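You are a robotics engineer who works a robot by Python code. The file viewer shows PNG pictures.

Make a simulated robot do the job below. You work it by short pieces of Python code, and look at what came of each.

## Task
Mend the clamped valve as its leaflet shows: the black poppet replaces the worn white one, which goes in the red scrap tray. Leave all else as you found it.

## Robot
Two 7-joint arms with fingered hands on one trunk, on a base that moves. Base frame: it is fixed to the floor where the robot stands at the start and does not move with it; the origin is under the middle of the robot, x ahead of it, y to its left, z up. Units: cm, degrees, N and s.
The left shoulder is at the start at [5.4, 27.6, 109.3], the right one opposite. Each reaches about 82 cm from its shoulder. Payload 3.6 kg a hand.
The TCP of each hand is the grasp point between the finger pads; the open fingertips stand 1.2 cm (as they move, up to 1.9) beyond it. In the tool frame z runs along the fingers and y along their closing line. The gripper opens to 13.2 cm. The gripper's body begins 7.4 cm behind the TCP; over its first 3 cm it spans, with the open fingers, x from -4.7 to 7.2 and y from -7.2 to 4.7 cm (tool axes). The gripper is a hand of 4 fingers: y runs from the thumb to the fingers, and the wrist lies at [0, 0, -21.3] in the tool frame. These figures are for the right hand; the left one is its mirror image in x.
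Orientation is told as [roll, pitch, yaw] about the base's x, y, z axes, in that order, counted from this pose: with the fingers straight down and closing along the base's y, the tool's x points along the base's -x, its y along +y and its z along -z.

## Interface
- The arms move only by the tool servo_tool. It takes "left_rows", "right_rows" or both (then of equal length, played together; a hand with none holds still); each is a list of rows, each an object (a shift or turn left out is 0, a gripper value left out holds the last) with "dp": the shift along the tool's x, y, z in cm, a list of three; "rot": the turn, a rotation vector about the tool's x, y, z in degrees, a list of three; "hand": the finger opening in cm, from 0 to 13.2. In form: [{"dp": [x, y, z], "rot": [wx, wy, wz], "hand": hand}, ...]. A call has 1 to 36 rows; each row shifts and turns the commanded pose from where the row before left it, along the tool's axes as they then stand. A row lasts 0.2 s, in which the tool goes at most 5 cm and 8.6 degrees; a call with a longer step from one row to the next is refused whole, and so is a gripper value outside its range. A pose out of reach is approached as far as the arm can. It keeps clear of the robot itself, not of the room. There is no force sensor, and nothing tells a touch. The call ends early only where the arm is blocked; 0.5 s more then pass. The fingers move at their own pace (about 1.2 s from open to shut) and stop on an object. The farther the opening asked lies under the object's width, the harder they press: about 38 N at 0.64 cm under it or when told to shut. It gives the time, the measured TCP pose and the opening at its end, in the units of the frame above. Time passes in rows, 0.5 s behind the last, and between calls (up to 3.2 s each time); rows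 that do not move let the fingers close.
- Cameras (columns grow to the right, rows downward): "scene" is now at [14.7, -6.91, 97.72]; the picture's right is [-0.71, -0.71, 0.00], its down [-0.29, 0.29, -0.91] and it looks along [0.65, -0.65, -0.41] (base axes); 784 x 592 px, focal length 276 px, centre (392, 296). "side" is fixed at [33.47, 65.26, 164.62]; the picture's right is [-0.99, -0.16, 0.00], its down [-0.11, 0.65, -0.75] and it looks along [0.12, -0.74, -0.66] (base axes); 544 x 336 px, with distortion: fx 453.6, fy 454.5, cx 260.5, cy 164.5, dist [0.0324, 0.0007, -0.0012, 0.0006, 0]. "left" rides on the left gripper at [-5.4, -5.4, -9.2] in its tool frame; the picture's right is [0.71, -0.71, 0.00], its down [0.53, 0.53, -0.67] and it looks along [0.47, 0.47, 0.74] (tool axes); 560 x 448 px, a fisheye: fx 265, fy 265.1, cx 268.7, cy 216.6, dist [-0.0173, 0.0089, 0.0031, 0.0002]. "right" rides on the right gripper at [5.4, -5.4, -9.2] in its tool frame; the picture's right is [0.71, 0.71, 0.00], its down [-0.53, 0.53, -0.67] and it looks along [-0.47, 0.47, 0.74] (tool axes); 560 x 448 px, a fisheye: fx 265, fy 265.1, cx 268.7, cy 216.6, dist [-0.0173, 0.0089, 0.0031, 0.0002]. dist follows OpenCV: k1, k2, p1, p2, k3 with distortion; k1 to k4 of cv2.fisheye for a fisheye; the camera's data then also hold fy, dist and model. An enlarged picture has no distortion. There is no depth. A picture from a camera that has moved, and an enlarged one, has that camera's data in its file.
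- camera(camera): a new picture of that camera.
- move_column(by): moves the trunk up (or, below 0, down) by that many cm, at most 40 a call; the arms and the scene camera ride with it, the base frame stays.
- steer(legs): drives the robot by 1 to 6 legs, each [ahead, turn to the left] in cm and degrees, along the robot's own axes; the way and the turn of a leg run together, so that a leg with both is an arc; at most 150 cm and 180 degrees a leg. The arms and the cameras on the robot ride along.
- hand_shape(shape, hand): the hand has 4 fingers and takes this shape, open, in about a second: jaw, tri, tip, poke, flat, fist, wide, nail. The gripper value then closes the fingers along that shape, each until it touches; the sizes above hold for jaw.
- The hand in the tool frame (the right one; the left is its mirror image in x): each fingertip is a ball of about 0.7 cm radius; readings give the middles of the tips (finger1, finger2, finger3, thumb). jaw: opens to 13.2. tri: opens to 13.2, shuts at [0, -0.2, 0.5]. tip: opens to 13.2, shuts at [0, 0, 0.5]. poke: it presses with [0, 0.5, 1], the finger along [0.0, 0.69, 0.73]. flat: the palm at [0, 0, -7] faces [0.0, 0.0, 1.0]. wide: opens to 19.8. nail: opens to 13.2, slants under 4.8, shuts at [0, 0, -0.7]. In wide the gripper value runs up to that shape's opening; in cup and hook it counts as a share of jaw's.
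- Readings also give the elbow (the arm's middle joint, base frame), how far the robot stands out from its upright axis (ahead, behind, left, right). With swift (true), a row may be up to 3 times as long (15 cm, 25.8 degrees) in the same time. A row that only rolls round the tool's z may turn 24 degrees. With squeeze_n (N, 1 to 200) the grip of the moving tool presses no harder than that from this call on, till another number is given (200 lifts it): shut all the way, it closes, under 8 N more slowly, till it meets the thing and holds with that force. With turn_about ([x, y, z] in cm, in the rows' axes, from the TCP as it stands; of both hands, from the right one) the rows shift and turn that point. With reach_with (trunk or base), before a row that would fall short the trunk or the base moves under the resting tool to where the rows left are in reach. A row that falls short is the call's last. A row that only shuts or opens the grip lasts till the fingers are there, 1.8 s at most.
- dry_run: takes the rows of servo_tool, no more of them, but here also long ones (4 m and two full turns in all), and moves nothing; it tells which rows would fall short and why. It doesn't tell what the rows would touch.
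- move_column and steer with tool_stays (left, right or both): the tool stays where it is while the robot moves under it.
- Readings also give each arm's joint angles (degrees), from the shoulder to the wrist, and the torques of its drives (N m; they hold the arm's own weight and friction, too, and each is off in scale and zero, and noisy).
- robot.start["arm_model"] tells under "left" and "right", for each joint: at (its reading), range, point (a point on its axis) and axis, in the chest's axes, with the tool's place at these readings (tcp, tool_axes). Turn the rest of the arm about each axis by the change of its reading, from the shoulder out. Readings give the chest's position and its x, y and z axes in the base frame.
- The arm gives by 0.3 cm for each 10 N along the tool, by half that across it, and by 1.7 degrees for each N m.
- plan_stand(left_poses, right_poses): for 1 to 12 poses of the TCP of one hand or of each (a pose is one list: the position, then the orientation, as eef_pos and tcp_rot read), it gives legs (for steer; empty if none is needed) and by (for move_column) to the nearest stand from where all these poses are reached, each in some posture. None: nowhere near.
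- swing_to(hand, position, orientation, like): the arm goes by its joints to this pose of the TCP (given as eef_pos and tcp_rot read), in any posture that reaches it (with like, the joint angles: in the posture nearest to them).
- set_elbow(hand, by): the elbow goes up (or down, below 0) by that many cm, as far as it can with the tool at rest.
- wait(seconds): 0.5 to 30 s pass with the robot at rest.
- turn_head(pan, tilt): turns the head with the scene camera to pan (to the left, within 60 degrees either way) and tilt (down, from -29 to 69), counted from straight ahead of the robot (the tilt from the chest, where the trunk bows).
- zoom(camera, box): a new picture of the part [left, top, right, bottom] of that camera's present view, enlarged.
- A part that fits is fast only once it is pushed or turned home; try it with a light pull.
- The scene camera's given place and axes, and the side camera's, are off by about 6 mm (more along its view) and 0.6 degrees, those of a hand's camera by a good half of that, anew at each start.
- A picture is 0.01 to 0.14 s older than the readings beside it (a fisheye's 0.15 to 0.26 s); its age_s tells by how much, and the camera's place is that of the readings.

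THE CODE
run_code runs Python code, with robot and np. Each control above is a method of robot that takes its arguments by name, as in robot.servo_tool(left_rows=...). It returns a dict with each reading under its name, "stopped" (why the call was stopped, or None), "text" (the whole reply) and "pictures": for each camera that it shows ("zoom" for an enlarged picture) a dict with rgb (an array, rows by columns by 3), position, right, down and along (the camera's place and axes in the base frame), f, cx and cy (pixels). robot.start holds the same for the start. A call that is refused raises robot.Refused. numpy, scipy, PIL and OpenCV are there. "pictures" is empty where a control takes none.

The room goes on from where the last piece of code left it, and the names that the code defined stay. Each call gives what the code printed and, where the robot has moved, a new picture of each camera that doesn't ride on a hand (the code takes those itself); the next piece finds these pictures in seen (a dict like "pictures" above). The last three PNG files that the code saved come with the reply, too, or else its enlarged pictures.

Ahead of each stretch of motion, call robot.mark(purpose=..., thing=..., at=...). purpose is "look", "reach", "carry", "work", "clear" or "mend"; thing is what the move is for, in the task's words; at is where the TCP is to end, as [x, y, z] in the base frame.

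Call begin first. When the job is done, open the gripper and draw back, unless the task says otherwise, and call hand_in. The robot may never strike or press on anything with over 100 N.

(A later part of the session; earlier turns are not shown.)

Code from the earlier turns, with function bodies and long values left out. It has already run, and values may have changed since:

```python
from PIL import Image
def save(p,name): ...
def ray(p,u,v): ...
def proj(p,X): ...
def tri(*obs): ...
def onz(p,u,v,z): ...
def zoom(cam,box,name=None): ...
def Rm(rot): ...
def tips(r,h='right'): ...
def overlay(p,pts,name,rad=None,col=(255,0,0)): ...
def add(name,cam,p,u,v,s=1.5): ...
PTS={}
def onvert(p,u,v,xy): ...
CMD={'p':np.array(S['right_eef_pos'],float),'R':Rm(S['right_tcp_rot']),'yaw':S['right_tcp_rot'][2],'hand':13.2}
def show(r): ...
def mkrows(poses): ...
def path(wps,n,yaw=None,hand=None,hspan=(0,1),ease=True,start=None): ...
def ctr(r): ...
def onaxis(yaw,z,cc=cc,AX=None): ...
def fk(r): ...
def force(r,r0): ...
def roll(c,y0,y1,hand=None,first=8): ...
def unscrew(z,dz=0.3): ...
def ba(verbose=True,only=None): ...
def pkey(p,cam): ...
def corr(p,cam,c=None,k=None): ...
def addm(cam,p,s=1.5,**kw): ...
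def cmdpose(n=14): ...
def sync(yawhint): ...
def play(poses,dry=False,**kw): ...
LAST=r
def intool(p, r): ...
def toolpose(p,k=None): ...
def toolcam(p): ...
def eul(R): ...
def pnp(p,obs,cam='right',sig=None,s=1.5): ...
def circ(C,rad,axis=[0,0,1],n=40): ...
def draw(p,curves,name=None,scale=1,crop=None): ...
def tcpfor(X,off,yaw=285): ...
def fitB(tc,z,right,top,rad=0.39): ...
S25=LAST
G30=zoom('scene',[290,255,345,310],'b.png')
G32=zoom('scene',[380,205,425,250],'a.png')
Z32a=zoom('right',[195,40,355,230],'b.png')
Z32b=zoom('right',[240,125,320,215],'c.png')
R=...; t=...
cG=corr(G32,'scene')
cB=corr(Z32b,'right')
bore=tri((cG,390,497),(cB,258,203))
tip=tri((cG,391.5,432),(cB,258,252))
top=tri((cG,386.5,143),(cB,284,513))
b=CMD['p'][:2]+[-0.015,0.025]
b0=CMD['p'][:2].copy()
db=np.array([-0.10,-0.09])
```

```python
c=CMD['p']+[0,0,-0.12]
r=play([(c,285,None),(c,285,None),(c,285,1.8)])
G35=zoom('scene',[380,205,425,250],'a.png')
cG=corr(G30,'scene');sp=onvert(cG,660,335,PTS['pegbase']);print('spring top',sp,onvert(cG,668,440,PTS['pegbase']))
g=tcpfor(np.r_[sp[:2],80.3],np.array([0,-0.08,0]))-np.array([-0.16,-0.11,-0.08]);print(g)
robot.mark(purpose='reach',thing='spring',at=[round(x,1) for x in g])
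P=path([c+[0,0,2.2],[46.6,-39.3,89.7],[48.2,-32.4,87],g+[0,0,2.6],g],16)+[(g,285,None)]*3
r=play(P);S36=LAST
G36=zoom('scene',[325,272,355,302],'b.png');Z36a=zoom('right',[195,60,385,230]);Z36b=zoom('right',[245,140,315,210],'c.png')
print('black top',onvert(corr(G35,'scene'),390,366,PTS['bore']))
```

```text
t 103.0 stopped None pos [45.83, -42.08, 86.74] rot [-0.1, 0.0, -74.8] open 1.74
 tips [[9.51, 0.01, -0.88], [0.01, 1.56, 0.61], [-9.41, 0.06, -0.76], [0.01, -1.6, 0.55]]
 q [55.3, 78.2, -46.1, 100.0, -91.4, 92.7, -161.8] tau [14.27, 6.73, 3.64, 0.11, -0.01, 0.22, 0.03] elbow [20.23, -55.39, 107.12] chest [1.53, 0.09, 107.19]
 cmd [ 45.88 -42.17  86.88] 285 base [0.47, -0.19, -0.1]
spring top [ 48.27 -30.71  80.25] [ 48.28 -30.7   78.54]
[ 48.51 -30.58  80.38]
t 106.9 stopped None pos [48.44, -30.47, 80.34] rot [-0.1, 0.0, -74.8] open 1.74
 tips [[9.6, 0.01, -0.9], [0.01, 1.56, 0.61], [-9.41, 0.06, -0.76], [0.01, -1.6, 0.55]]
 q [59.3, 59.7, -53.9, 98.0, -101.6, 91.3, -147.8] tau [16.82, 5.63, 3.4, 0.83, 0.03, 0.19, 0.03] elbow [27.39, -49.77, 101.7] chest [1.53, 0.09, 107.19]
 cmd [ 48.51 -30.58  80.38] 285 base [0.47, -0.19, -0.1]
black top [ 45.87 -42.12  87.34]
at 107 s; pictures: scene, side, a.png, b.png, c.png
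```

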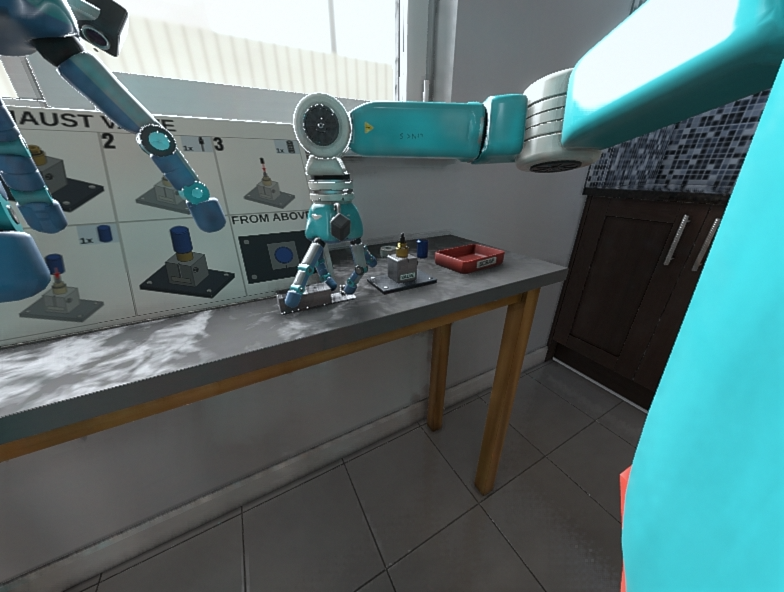

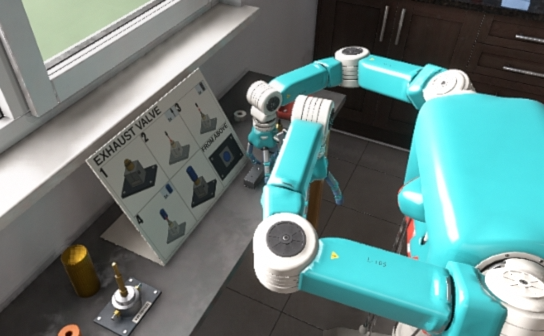

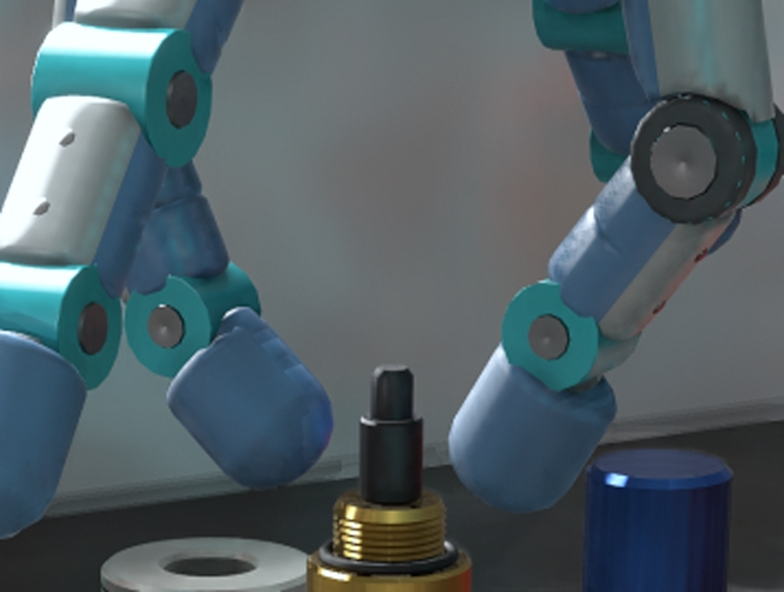

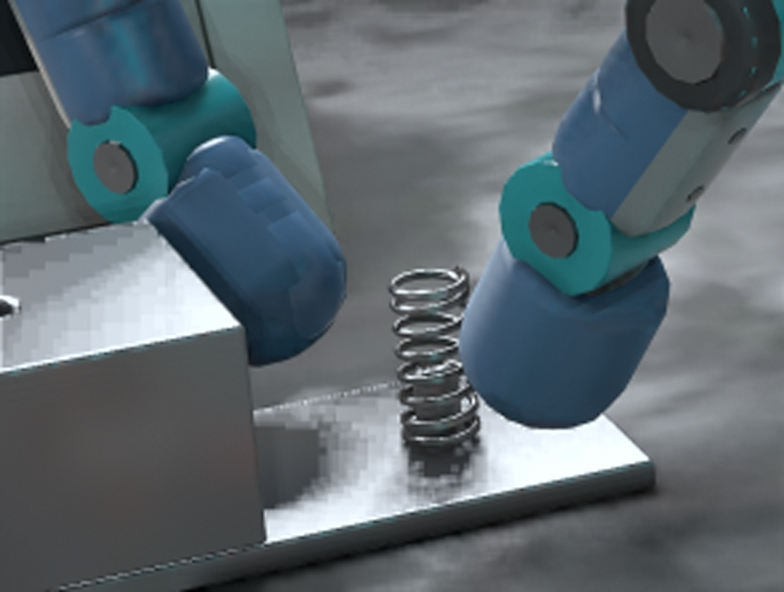

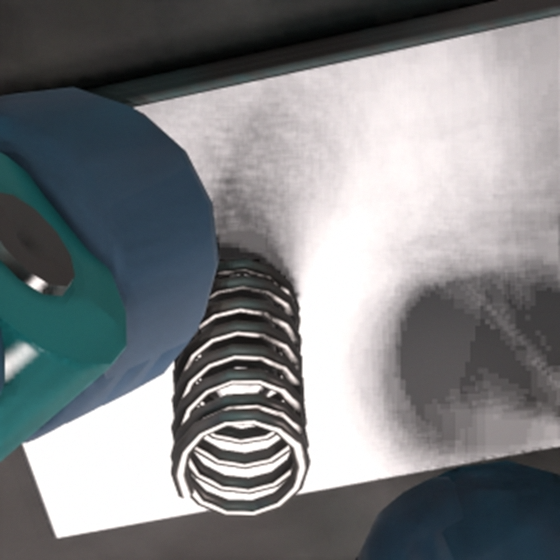

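```python
save(Z36a,'a.png')
tc=toolcam(Z36b)
for z in (-0.05,0.05,.15): print(onz(tc,241,467,z))
t,R=pnp(Z36b,dict(hp_b=(57,538),pegbase=(238,299)),s=4)
print(R.T@(sp-t))
```

```text
[-0.03 -0.24 -0.05]
[-0.09 -0.19  0.05]
[-0.14 -0.13  0.15]
pnp [-0.   -0.06 -0.03  0.    0.02 -0.08] res px [7.2 6. ]
 true tcp [ 48.45 -30.59  80.26] [ -0.11  -0.15 -74.99] minus cmd [-0.06 -0.01 -0.12]
[-0.07 -0.2   0.02]
at 107 s; pictures: a.png
```

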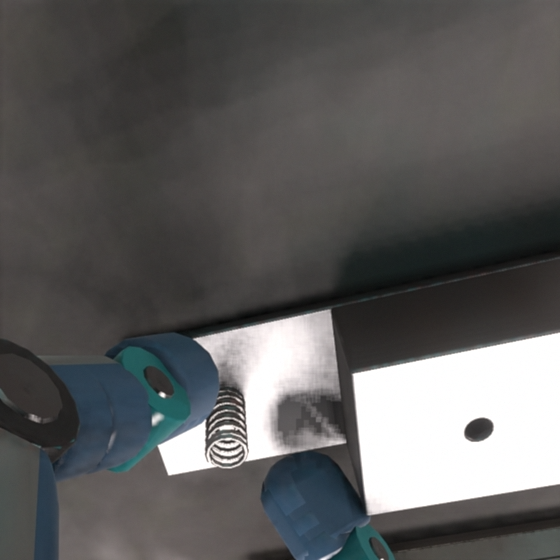

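```python
c=CMD['p']+[-0.115,-0.10,0.08]
r=play([(c,285,1.6),(c,285,1.4),(c,285,1.3),(c,285,0.0),(c,285,0.0)],squeeze_n=4)
G37=zoom('scene',[325,272,355,302],'b.png');Z37b=zoom('right',[245,140,315,210],'c.png')
```

```text
t 109.0 stopped None pos [48.37, -30.62, 80.3] rot [-0.1, 0.0, -74.8] open 0.42
 tips [[8.66, -0.01, -0.2], [-0.03, 0.89, 0.52], [-8.55, -0.04, -0.15], [-0.03, -0.75, 0.51]]
 q [59.1, 59.9, -53.8, 98.2, -101.5, 91.3, -147.9] tau [16.88, 5.09, 3.61, 0.62, 0.02, 0.19, 0.01] elbow [26.81, -49.6, 101.79] chest [1.53, 0.1, 107.19]
 cmd [ 48.39 -30.68  80.46] 285 base [0.47, -0.19, -0.1]
at 109 s; pictures: scene, side, b.png, c.png
```

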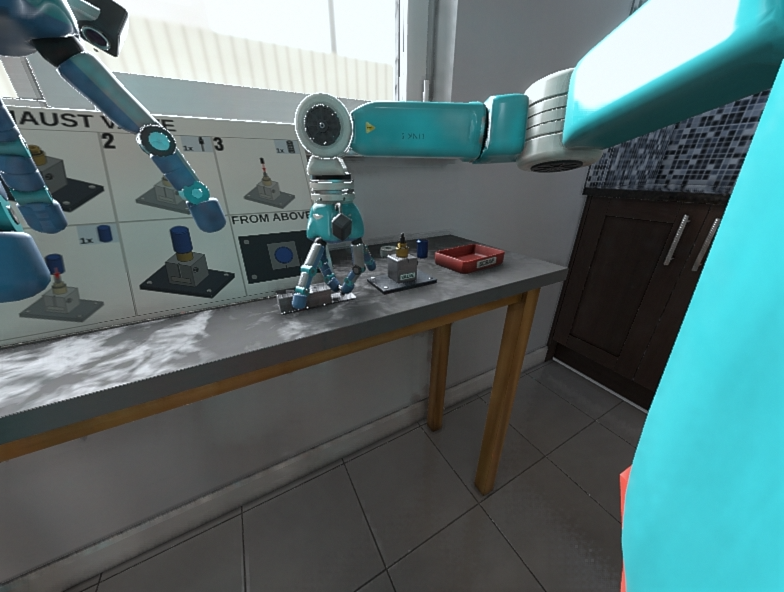

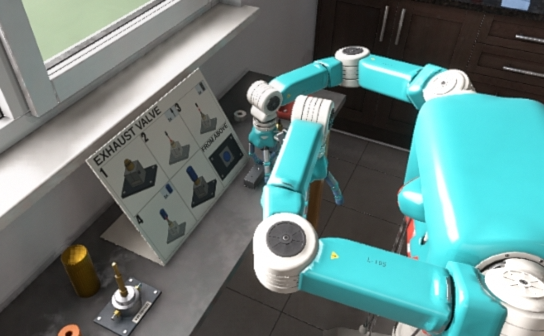

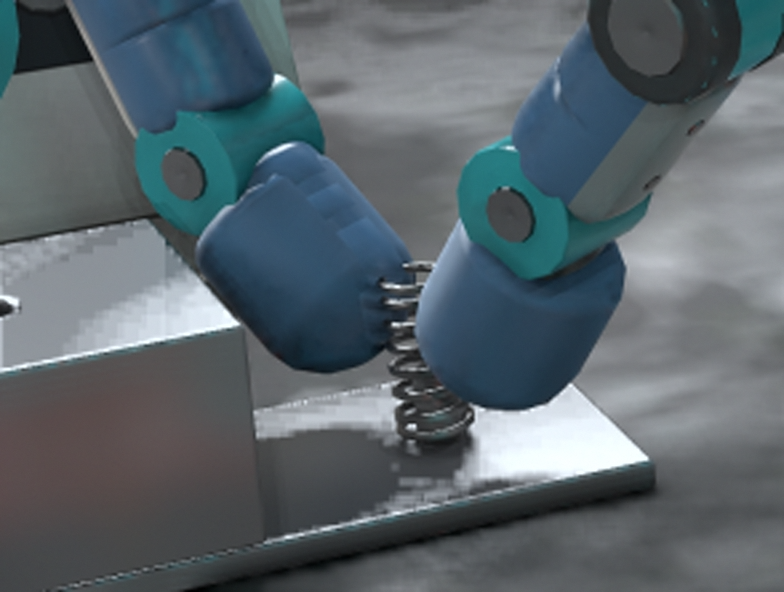

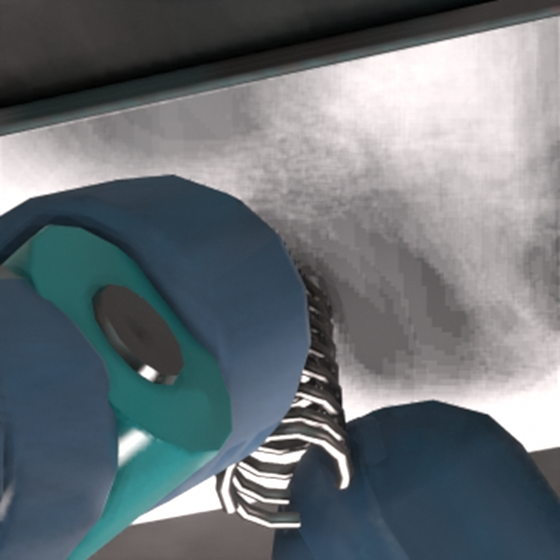

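```python
robot.mark(purpose='carry',thing='spring (onto the black poppet)',at=[45.9,-42.1,88.5])
b=CMD['p'][:2].copy()
P=[(np.r_[b,z],285,None) for z in (80.7,81.1,81.7,82.5)]
g=np.array([45.93,-42.12,89.5])
P+=path([[48.2,-31.6,86],[47.1,-37,90],[46.05,-41.6,90.3],g],12,start=(P[-1][0],285))+[(g,285,None)]*3
r=play(P);S38=LAST
G38=zoom('scene',[385,208,420,243],'a.png');Z38a=zoom('right',[195,40,355,230],'b.png');Z38b=zoom('right',[245,140,315,215],'c.png')
```

```text
t 113.0 stopped None pos [45.76, -42.18, 89.52] rot [-0.1, -0.1, -74.9] open 0.5
 tips [[8.19, 0.09, -0.07], [-0.03, 0.71, 0.43], [-8.28, -0.03, 0.03], [0.01, -0.89, 0.59]]
 q [57.9, 79.2, -45.3, 99.8, -89.3, 95.5, -161.8] tau [14.8, 6.28, 3.57, -0.03, 0.04, 0.22, -0.01] elbow [20.03, -55.49, 108.25] chest [1.53, 0.1, 107.19]
 cmd [ 45.93 -42.12  89.5 ] 285 base [0.47, -0.19, -0.1]
at 113 s; pictures: scene, side, a.png, b.png, c.png
```

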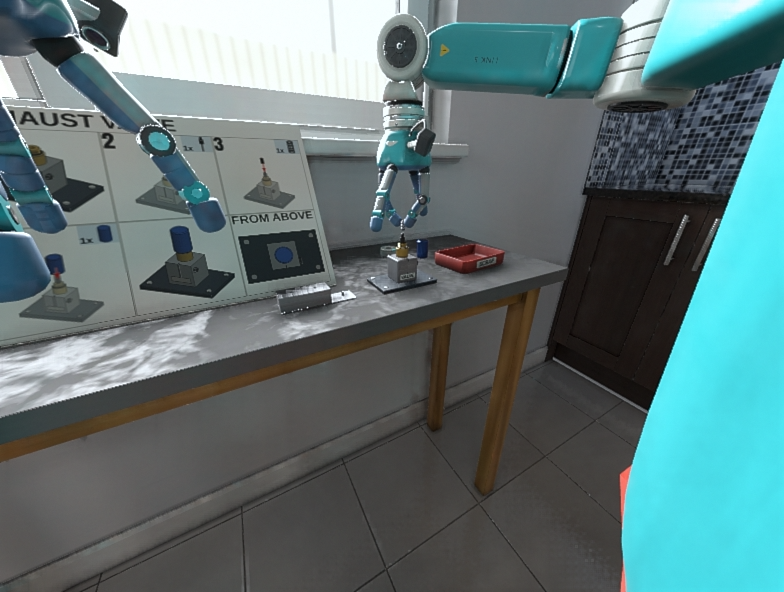

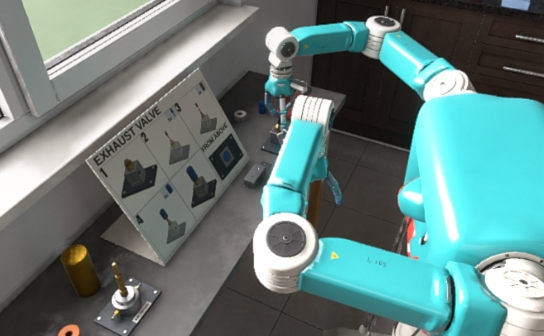

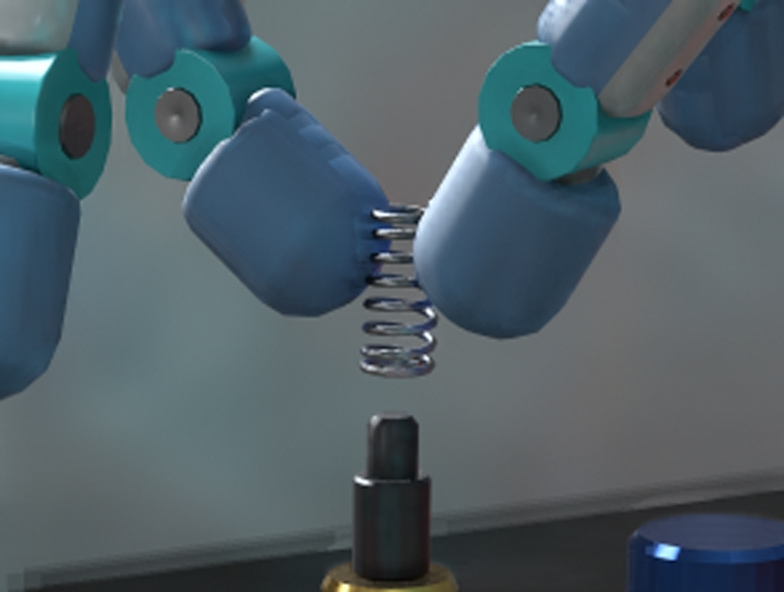

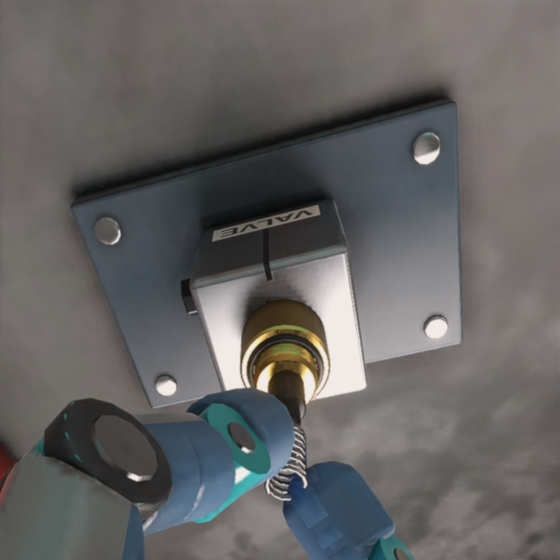

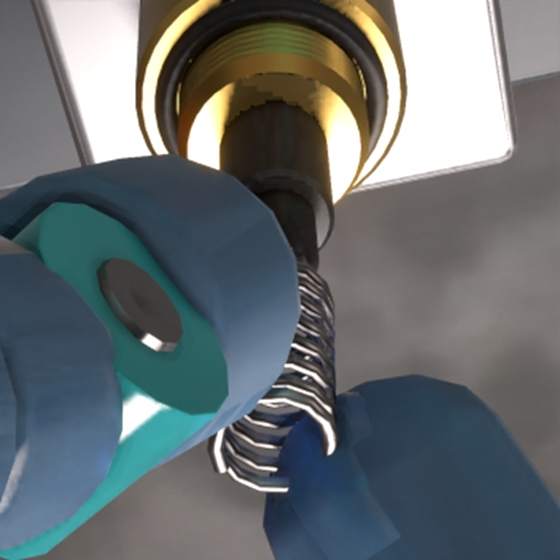

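```python
t,R=pnp(Z38a,dict(scr_fr=(108,231),scr_fl=(426.5,148),scr_bl=(436,326),scr_br=(166,385),pl_fr=(71,205),pl_fl=(456,103),pl_bl=(462,342),pl_br=(152,408),slot=(269,279)))
cG=corr(G38,'scene');cB=corr(Z38b,'right')
hd=tri((cG,392,480),(cB,278.5,222));print('head top',hd)
top=tri((cG,407,214),(cB,274,440));print('spring top',top,R.T@(top[0]-t))
stub=onvert(cG,393,418,hd[0]);print('stub',stub)
o,d=ray(cG,397,368);B0=onvert(cG,397,368,hd[0])
cv=[(circ(hd[0],.42),'yellow'),(circ(stub-[0,0,.08],.275),'yellow'),(circ(top[0],.4),'lime')]
for s,col in ((-.1,'cyan'),(0,'red'),(.1,'magenta')):
    B=B0+d*s;print(s,B,B-stub,np.linalg.norm(B-top[0]));cv.append((circ(B,.4),col))
draw(cB,cv,'a.png',4,[200,150,380,400]);draw(cG,cv,'b.png',3,[320,180,480,500])
Image.fromarray(Z38b['rgb'][150:400,200:380]).resize((720,1000),Image.BICUBIC).save('c.png')
```

```text
pnp [-0.06 -0.03  0.   -0.01  0.04 -0.01] res px [0.8 0.3 0.6 0.2 0.5 0.7 0.5 0.6 0.3]
 true tcp [ 45.76 -42.2   89.47] [ -0.11  -0.15 -74.89] minus cmd [-0.17 -0.08 -0.03]
head top (array([ 45.88, -42.16,  86.63]), [0.02, 0.02])
spring top (array([ 45.72, -42.18,  89.42]), [0.01, 0.01]) [ 0.03 -0.04  0.04]
stub [ 45.87 -42.17  87.28]
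-0.1 [ 45.78 -42.12  87.83] [-0.09  0.05  0.55] 1.5940511166093396
0 [ 45.84 -42.2   87.81] [-0.03 -0.02  0.53] 1.6159992167599933
0.1 [ 45.91 -42.27  87.79] [ 0.04 -0.1   0.51] 1.6437481482192886
at 113 s; pictures: a.png, b.png, c.png
```

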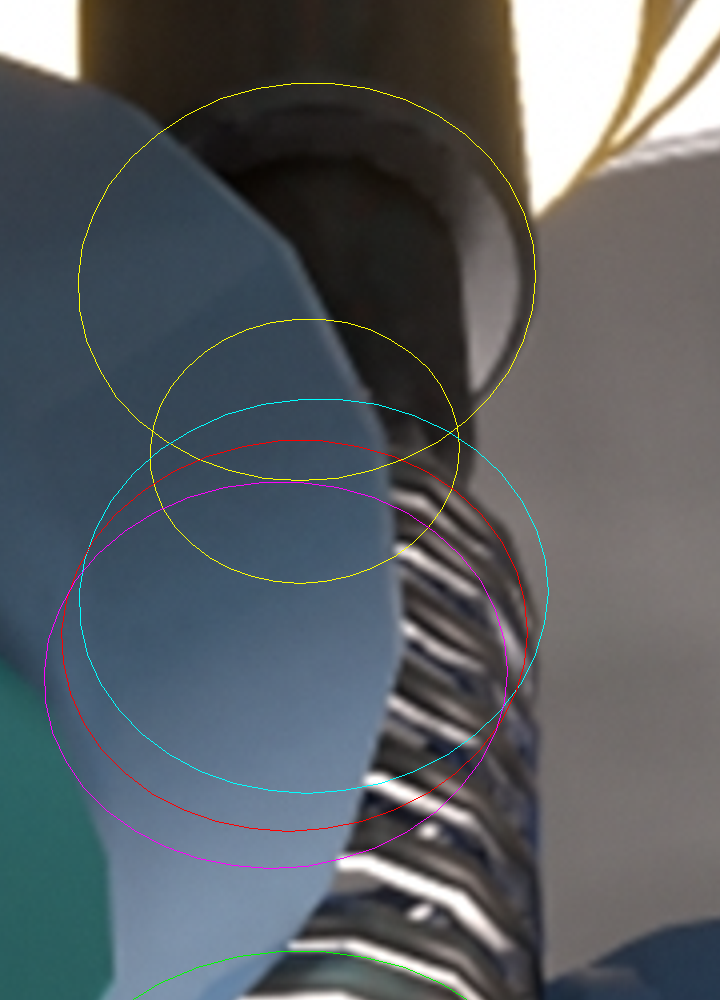

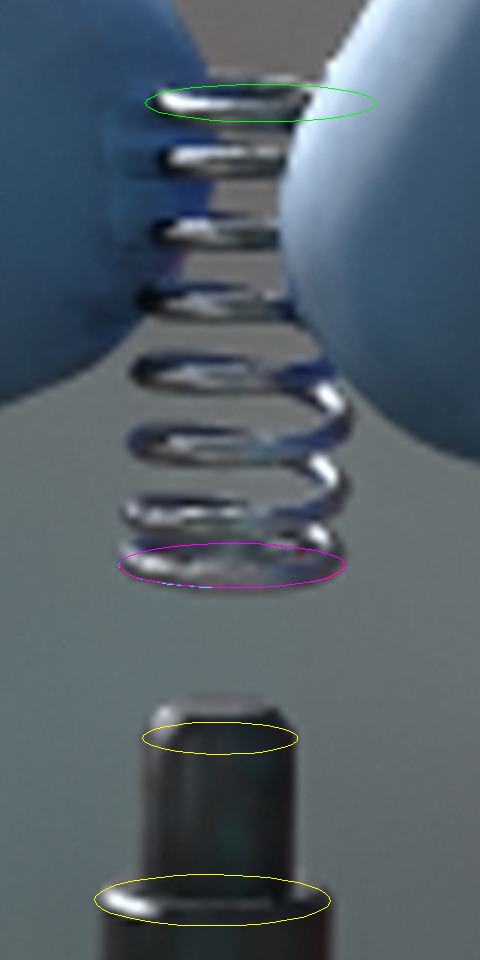

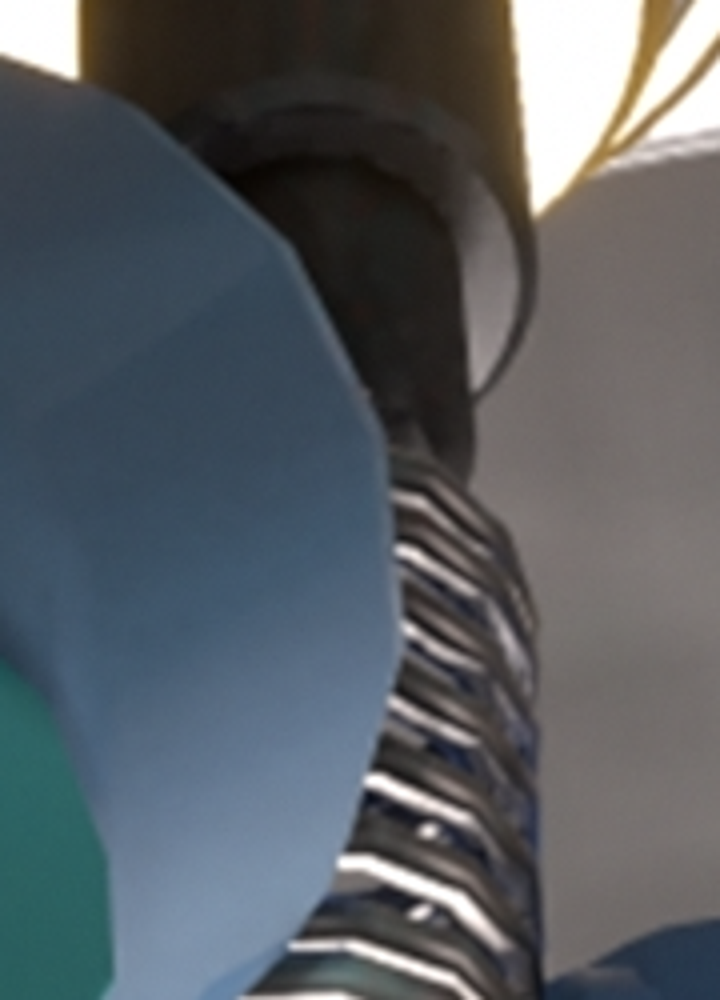

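```python
b=CMD['p'][:2].copy()
r=play([(np.r_[b,z],285,None) for z in (89.38,89.26,89.14,89.02,88.9,88.85,88.85)])
G39=zoom('scene',[385,208,420,243],'a.png');Z39b=zoom('right',[245,140,315,215],'c.png')
```

```text
t 114.5 stopped None pos [45.86, -42.17, 88.84] rot [0.0, -0.1, -74.8] open 0.49
 tips [[8.19, 0.09, -0.07], [-0.03, 0.71, 0.43], [-8.28, -0.03, 0.03], [0.01, -0.89, 0.59]]
 q [57.5, 78.7, -45.7, 99.7, -89.9, 94.8, -161.8] tau [14.81, 6.57, 3.57, 0.02, 0.04, 0.18, 0.02] elbow [20.24, -55.51, 107.84] chest [1.53, 0.09, 107.19]
 cmd [ 45.93 -42.12  88.85] 285 base [0.47, -0.19, -0.1]
at 115 s; pictures: scene, side, a.png, c.png
```

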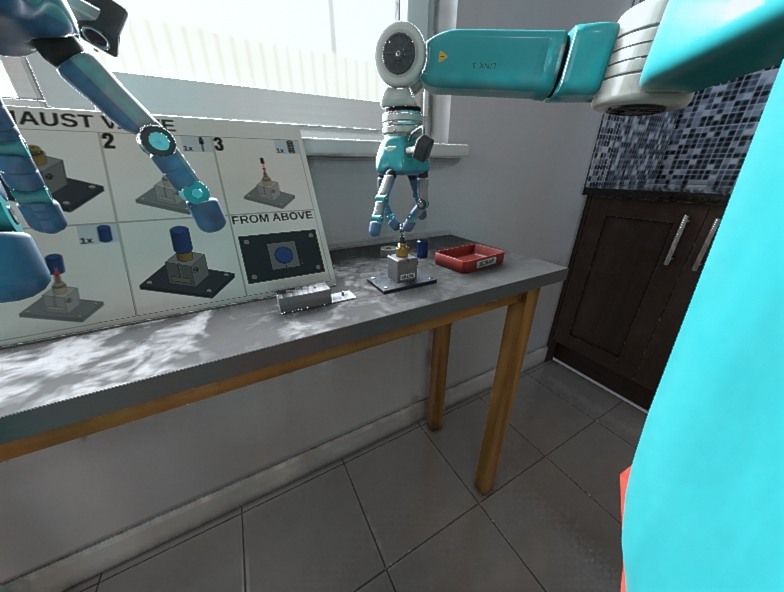

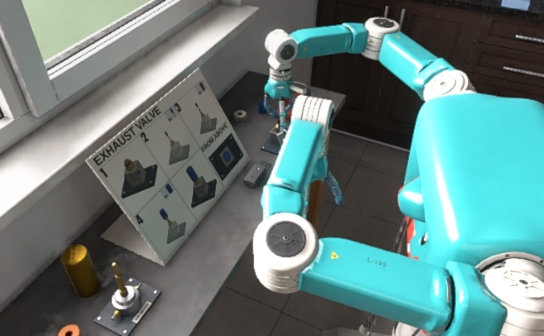

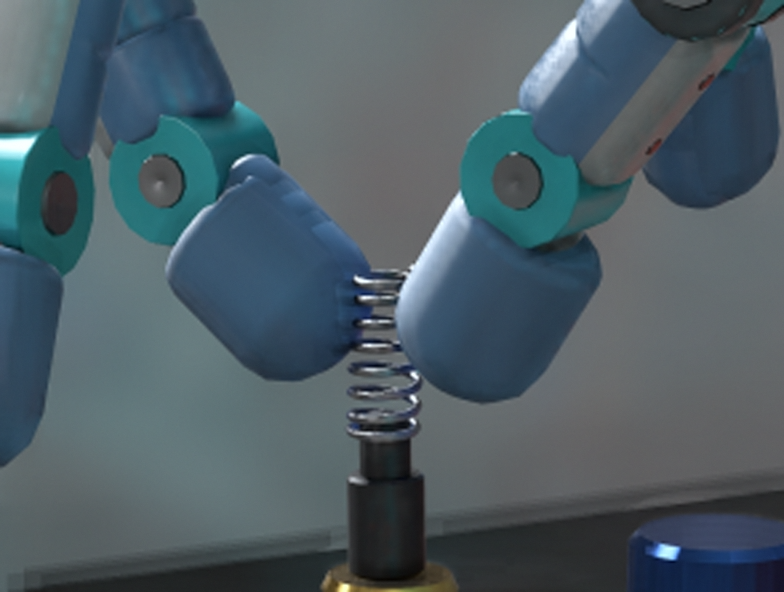

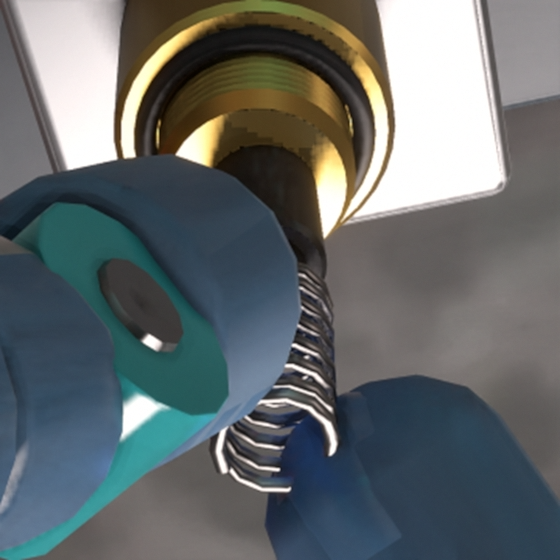

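```python
b=CMD['p'][:2]+[-0.04,-0.035]
r=play([(np.r_[b,z],285,None) for z in (88.72,88.58,88.46,88.42,88.42)])
G40=zoom('scene',[385,208,420,243],'a.png')
```

```text
t 115.6 stopped None pos [45.9, -42.18, 88.39] rot [0.0, -0.1, -74.8] open 0.42
 tips [[8.19, 0.09, -0.07], [-0.05, 0.92, 0.45], [-8.28, -0.03, 0.03], [-0.08, -0.84, 0.53]]
 q [57.0, 78.7, -45.8, 99.8, -90.2, 94.3, -161.8] tau [14.22, 6.57, 3.28, 0.19, 0.06, 0.23, 0.07] elbow [20.33, -55.4, 108.05] chest [1.52, 0.1, 107.19]
 cmd [ 45.89 -42.15  88.42] 285 base [0.47, -0.19, -0.1]
at 116 s; pictures: scene, side, a.png
```

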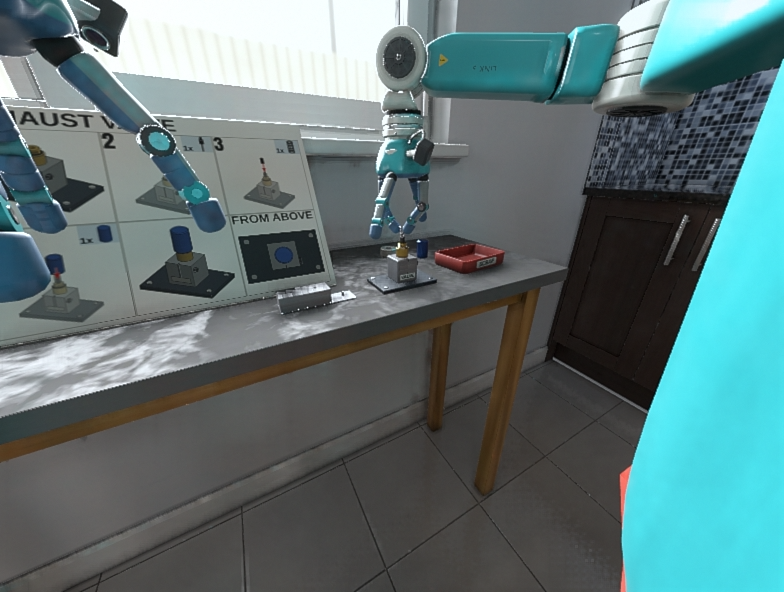

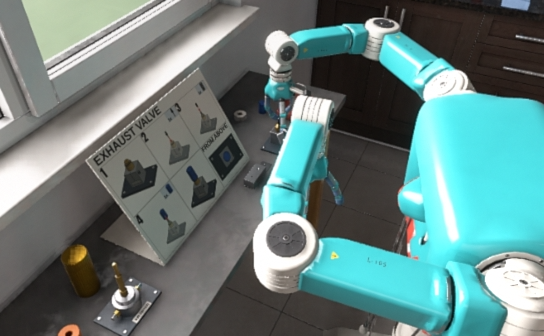

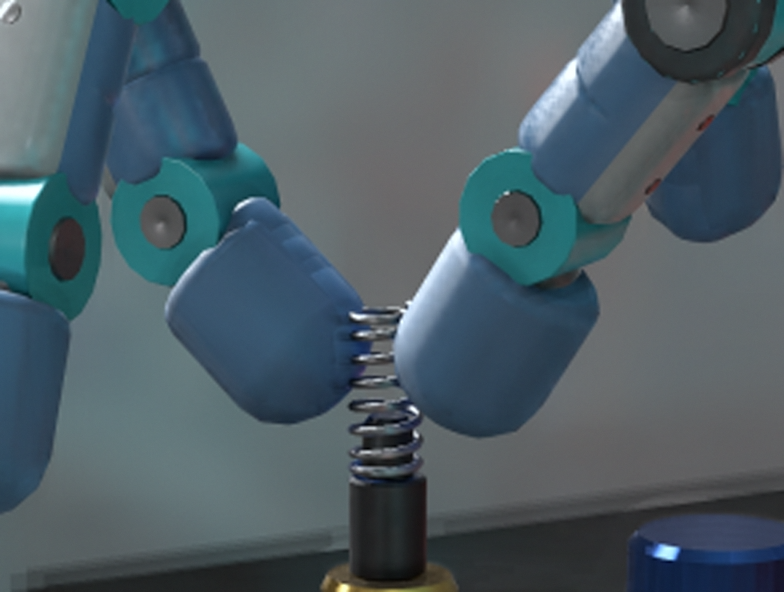

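```python
robot.mark(purpose='clear',thing='spring',at=[45.9,-42.15,91])
c=CMD['p']+[-0.03,-0.02,-0.04]
r=play([(c,285,1.8)])
robot.mark(purpose='reach',thing='blue cap',at=[53.4,-57.5,80.95])
P=path([c+[0,0,2.4],[47.3,-45.2,91.8],[52,-54.5,89.3],[53.4,-57.5,85.5]],13)
P=[(p,285+(250-285)*np.clip((i-1)/8,0,1),h) for i,(p,y,h) in enumerate(P)]
r=play(P)
r=robot.hand_shape(shape='jaw',hand='right');LAST=r;CMD['hand']=13.2;show(r)
G41=zoom('scene',[385,215,440,265],'a.png');Z41=zoom('right',[195,40,355,230],'b.png')
```

```text
t 116.9 stopped None pos [45.99, -42.2, 88.34] rot [0.0, -0.1, -74.8] open 1.69
 tips [[9.55, 0.03, -0.83], [-0.06, 1.54, 0.53], [-9.45, -0.03, -0.89], [-0.04, -1.51, 0.55]]
 q [56.9, 78.7, -45.8, 99.7, -90.2, 94.2, -161.9] tau [14.43, 6.79, 3.73, -0.06, -0.01, 0.21, 0.03] elbow [20.33, -55.4, 108.05] chest [1.53, 0.09, 107.19]
 cmd [ 45.86 -42.17  88.38] 285 base [0.47, -0.19, -0.1]
t 120.0 stopped None pos [53.33, -57.55, 85.46] rot [-0.1, -0.1, -109.9] open 1.7
 tips [[9.62, 0.05, -0.94], [-0.06, 1.54, 0.53], [-9.61, 0.04, -0.91], [-0.04, -1.51, 0.55]]
 q [63.4, 68.6, -49.7, 51.7, -97.0, 92.3, -165.1] tau [17.14, 7.97, 2.64, 0.63, -0.03, 0.11, 0.08] elbow [24.97, -52.22, 106.3] chest [1.53, 0.09, 107.19]
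 cmd [ 53.4 -57.5  85.5] 250.0 base [0.47, -0.19, -0.1]
t 120.9 stopped None pos [53.34, -57.5, 85.47] rot [-0.1, -0.1, -109.9] open 12.71
 tips [[7.3, 0.0, 0.6], [0.03, 7.1, 0.59], [-7.41, 0.06, 0.49], [0.05, -7.08, 0.61]]
 q [63.3, 68.6, -49.7, 51.8, -97.0, 92.3, -165.0] tau [17.79, 7.97, 2.61, 0.39, 0.02, 0.23, 0.03] elbow [24.97, -52.22, 106.3] chest [1.53, 0.09, 107.19]
 cmd [ 53.4 -57.5  85.5] 250.0 base [0.47, -0.19, -0.1]
at 121 s; pictures: scene, side, a.png, b.png
```

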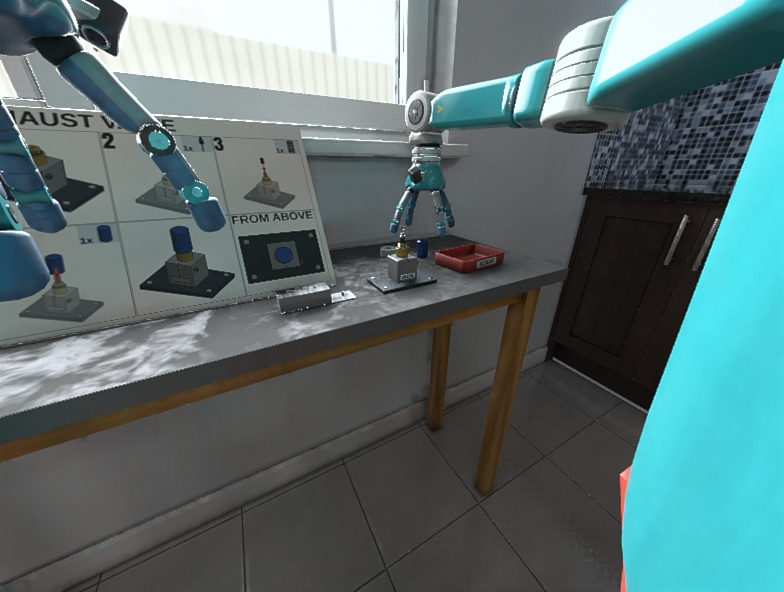

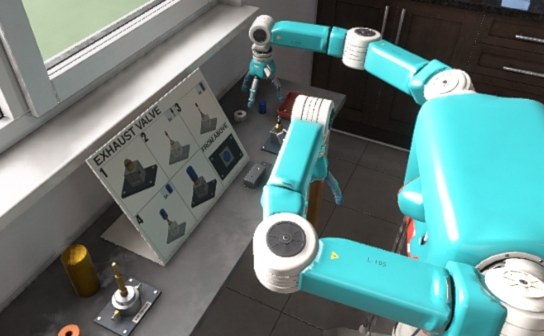

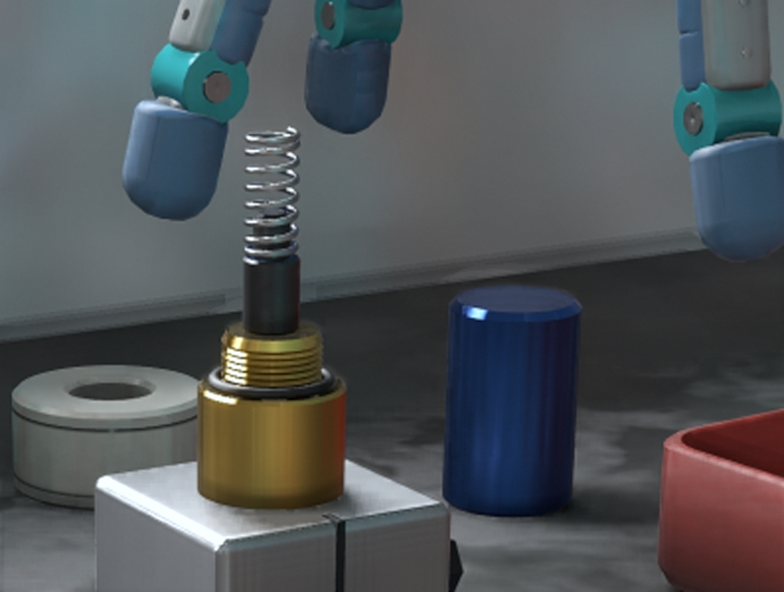

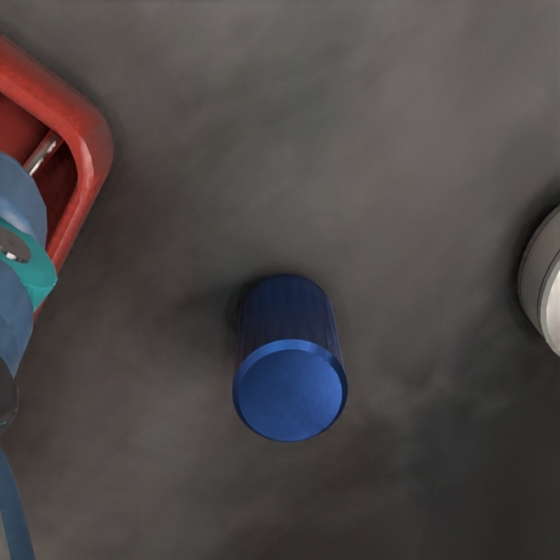

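```python
print(onz(toolcam(Z41),290,395.5,85.5-82.33),onz(corr(Z41,'right'),290,395.5,82.33))
g=np.array([53.42,-57.5,80.98])
zs=[85.35,85.0,84.5,83.8,83.0,82.2,81.5,81.1,80.98]
hs=[10.5,8,5.5,4,3.6,3.6,3.6,3.6,3.4]
r=play([(np.r_[g[:2],z],250,h) for z,h in zip(zs,hs)]+[(g,250,3.2),(g,250,0.0),(g,250,0.0)],squeeze_n=15)
print(ctr(LAST))
G42=zoom('scene',[400,225,445,265],'a.png');Z42=zoom('right',[190,60,350,260],'b.png')
```

```text
[0.18 0.08 3.17] [ 53.55 -57.28  82.33]
t 123.7 stopped None pos [53.43, -57.44, 80.94] rot [-0.1, -0.1, -109.9] open 3.09
 tips [[1.58, -0.05, 0.32], [0.0, 1.51, 0.18], [-1.72, -0.08, 0.31], [-0.05, -1.81, 0.31]]
 q [60.0, 66.0, -50.5, 49.8, -97.4, 87.4, -165.8] tau [17.3, 8.1, 2.69, 0.54, 0.01, 0.2, 0.07] elbow [25.12, -51.82, 104.17] chest [1.54, 0.09, 107.19]
 cmd [ 53.42 -57.5   80.98] 250 base [0.47, -0.19, -0.1]
(array([-0.07, -0.15,  0.28]), array([ 53.26, -57.46,  80.66]), (np.float64(1.9), np.float64(1.9200000000000004)))
at 124 s; pictures: scene, side, a.png, b.png
```

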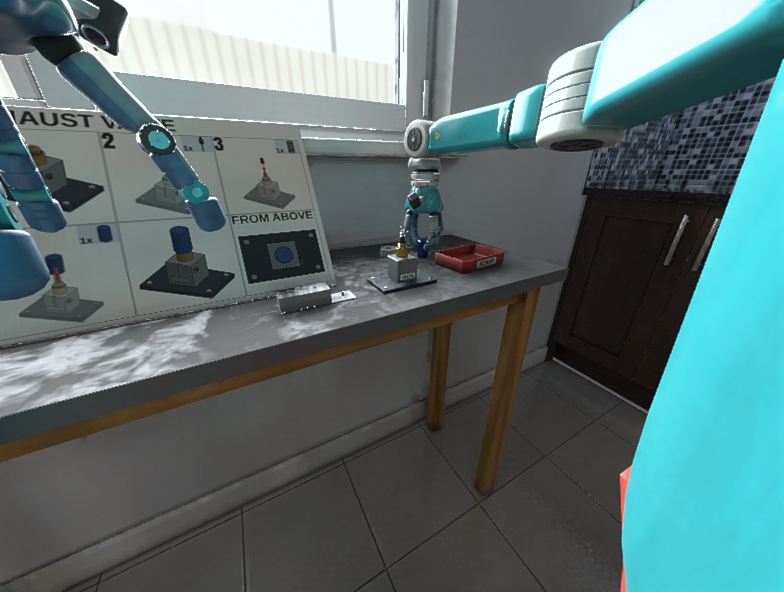

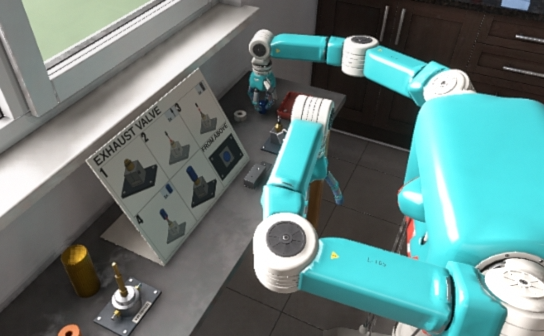

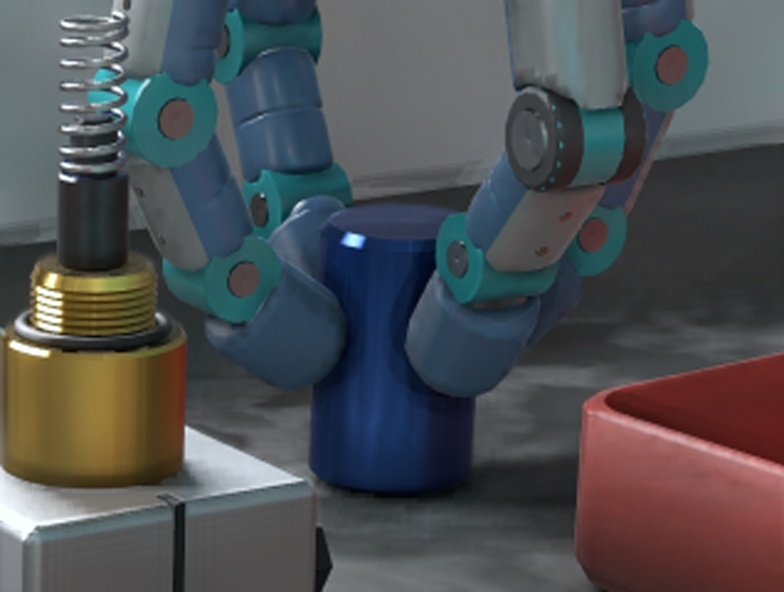

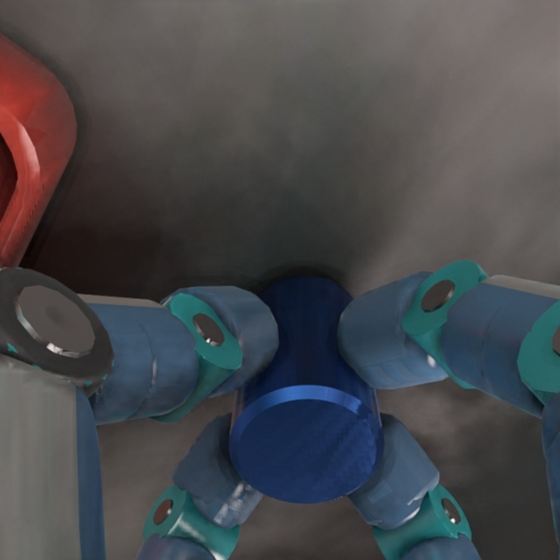

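```python
robot.mark(purpose='carry',thing='blue cap (onto the valve)',at=[46.0,-42.1,88.0])
c=CMD['p'].copy();g=np.array([46.04,-42.13,91.75])
P=path([c+[0,0,2.5],[52.3,-55.2,88.5],[49,-48.3,92.4],[46.3,-42.7,92.4],g],16)
def yawat(p): 
    s=np.clip((p[1]+57.5)/(57.5-42.13),0,1);return 250+38*s**1.15
P=[(p,yawat(p),h) for p,y,h in P]+[(g,288,None)]*3
r=play(P);S43=LAST;print(ctr(LAST))
G43=zoom('scene',[378,192,428,252],'a.png');Z43=zoom('right',[190,60,350,260],'b.png')
```

```text
t 127.6 stopped None pos [46.06, -42.17, 91.78] rot [-0.2, 0.0, -71.8] open 3.06
 tips [[1.58, -0.05, 0.32], [-0.02, 1.62, 0.28], [-1.72, -0.08, 0.31], [-0.05, -1.81, 0.31]]
 q [61.0, 79.4, -45.1, 98.8, -87.7, 98.3, -164.8] tau [14.99, 6.38, 3.6, -0.52, 0.02, 0.2, 0.01] elbow [20.41, -55.44, 109.16] chest [1.53, 0.09, 107.19]
 cmd [ 46.04 -42.13  91.75] 288 base [0.47, -0.19, -0.1]
(array([-0.07, -0.09,  0.31]), array([ 45.99, -42.27,  91.48]), (np.float64(1.9), np.float64(2.0300000000000002)))
at 128 s; pictures: scene, side, a.png, b.png
```

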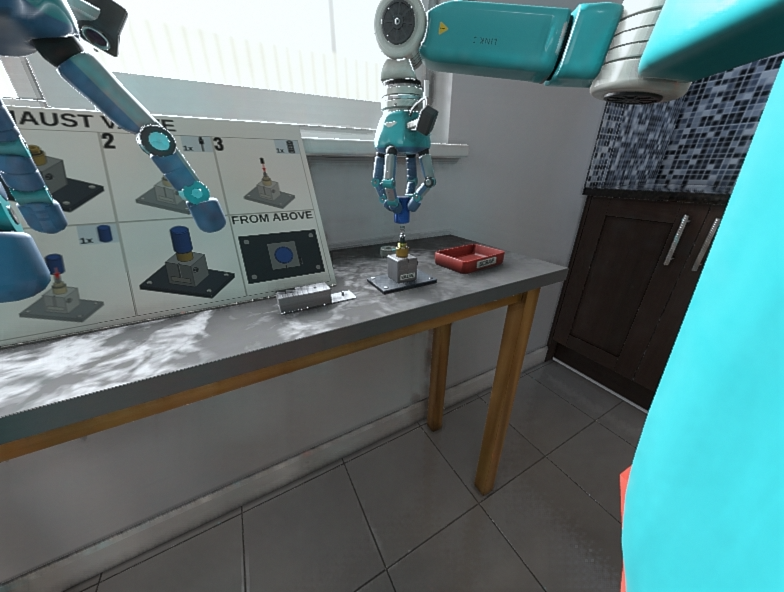

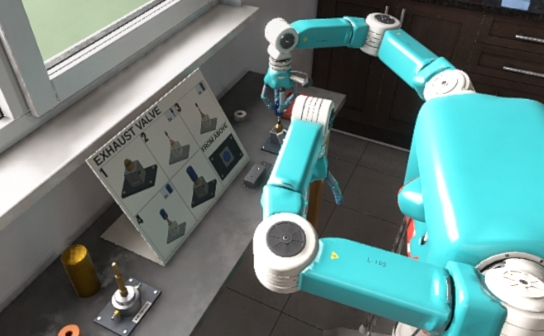

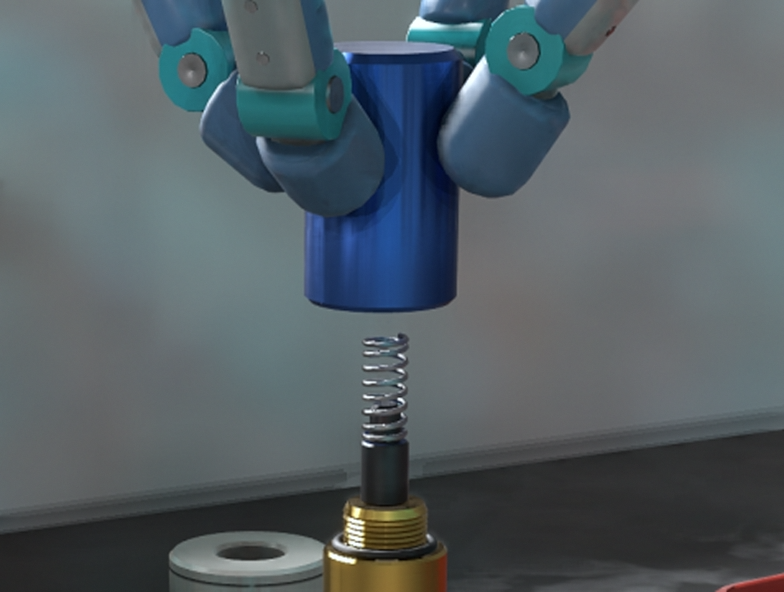

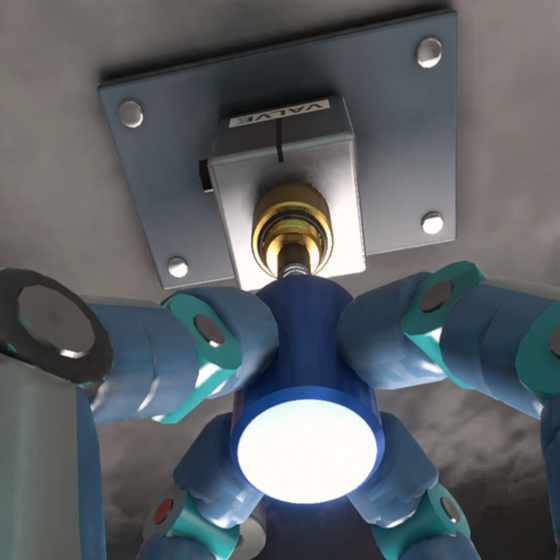

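```python
t,R=pnp(Z43,dict(scr_fr=(131,114),scr_fl=(429,53),scr_bl=(432.5,223),scr_br=(177.5,267),pl_fr=(98,88),pl_fl=(457,13),pl_bl=(456,239),pl_br=(163,289),slot=(281,162)))
cG=corr(G43,'scene');cB=corr(Z43,'right')
top=tri((cG,385,48),(cB,307,451));print('cap top',top,R.T@(top[0]-t))
o,d=ray(cG,380.5,297);B0=onvert(cG,380.5,297,top[0]);cv=[(circ(top[0],1.13),'lime')]
for s,col in ((-.15,'cyan'),(0,'red'),(.15,'magenta')):
    B=B0+d*s;uv=proj(cB,circ(B,1.26));print(s,B,B-PTS['bore'],R.T@(B-t),uv[:,1].min().round(1),uv[:,0].min().round(1),uv[:,0].max().round(1));cv.append((circ(B,1.26),col))
draw(cB,cv,'a.png',4,[210,240,400,520]);draw(cG,cv,'b.png',2,[280,20,500,400])
```

```text
pnp [ 0.02 -0.07  0.02 -0.06 -0.03  0.06] res px [0.2 0.2 0.3 0.3 0.6 0.7 0.4 0.4 0.4]
 true tcp [ 45.97 -42.09  91.8 ] [ -0.18  -0.2  -71.94] minus cmd [-0.07  0.04  0.05]
cap top (array([ 45.84, -41.98,  93.13]), [0.0, 0.0]) [ 0.13 -0.1  -1.33]
-0.15 [ 45.76 -41.85  89.17] [-0.09  0.29  3.55] [ 0.3  -0.12  2.63] 265.6 245.5 365.0
0 [ 45.86 -41.96  89.15] [0.01 0.18 3.52] [ 0.16 -0.06  2.65] 271.6 243.3 361.9
0.15 [ 45.96 -42.07  89.12] [0.11 0.07 3.5 ] [0.03 0.   2.68] 277.5 241.2 358.8
at 128 s; pictures: a.png, b.png
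```

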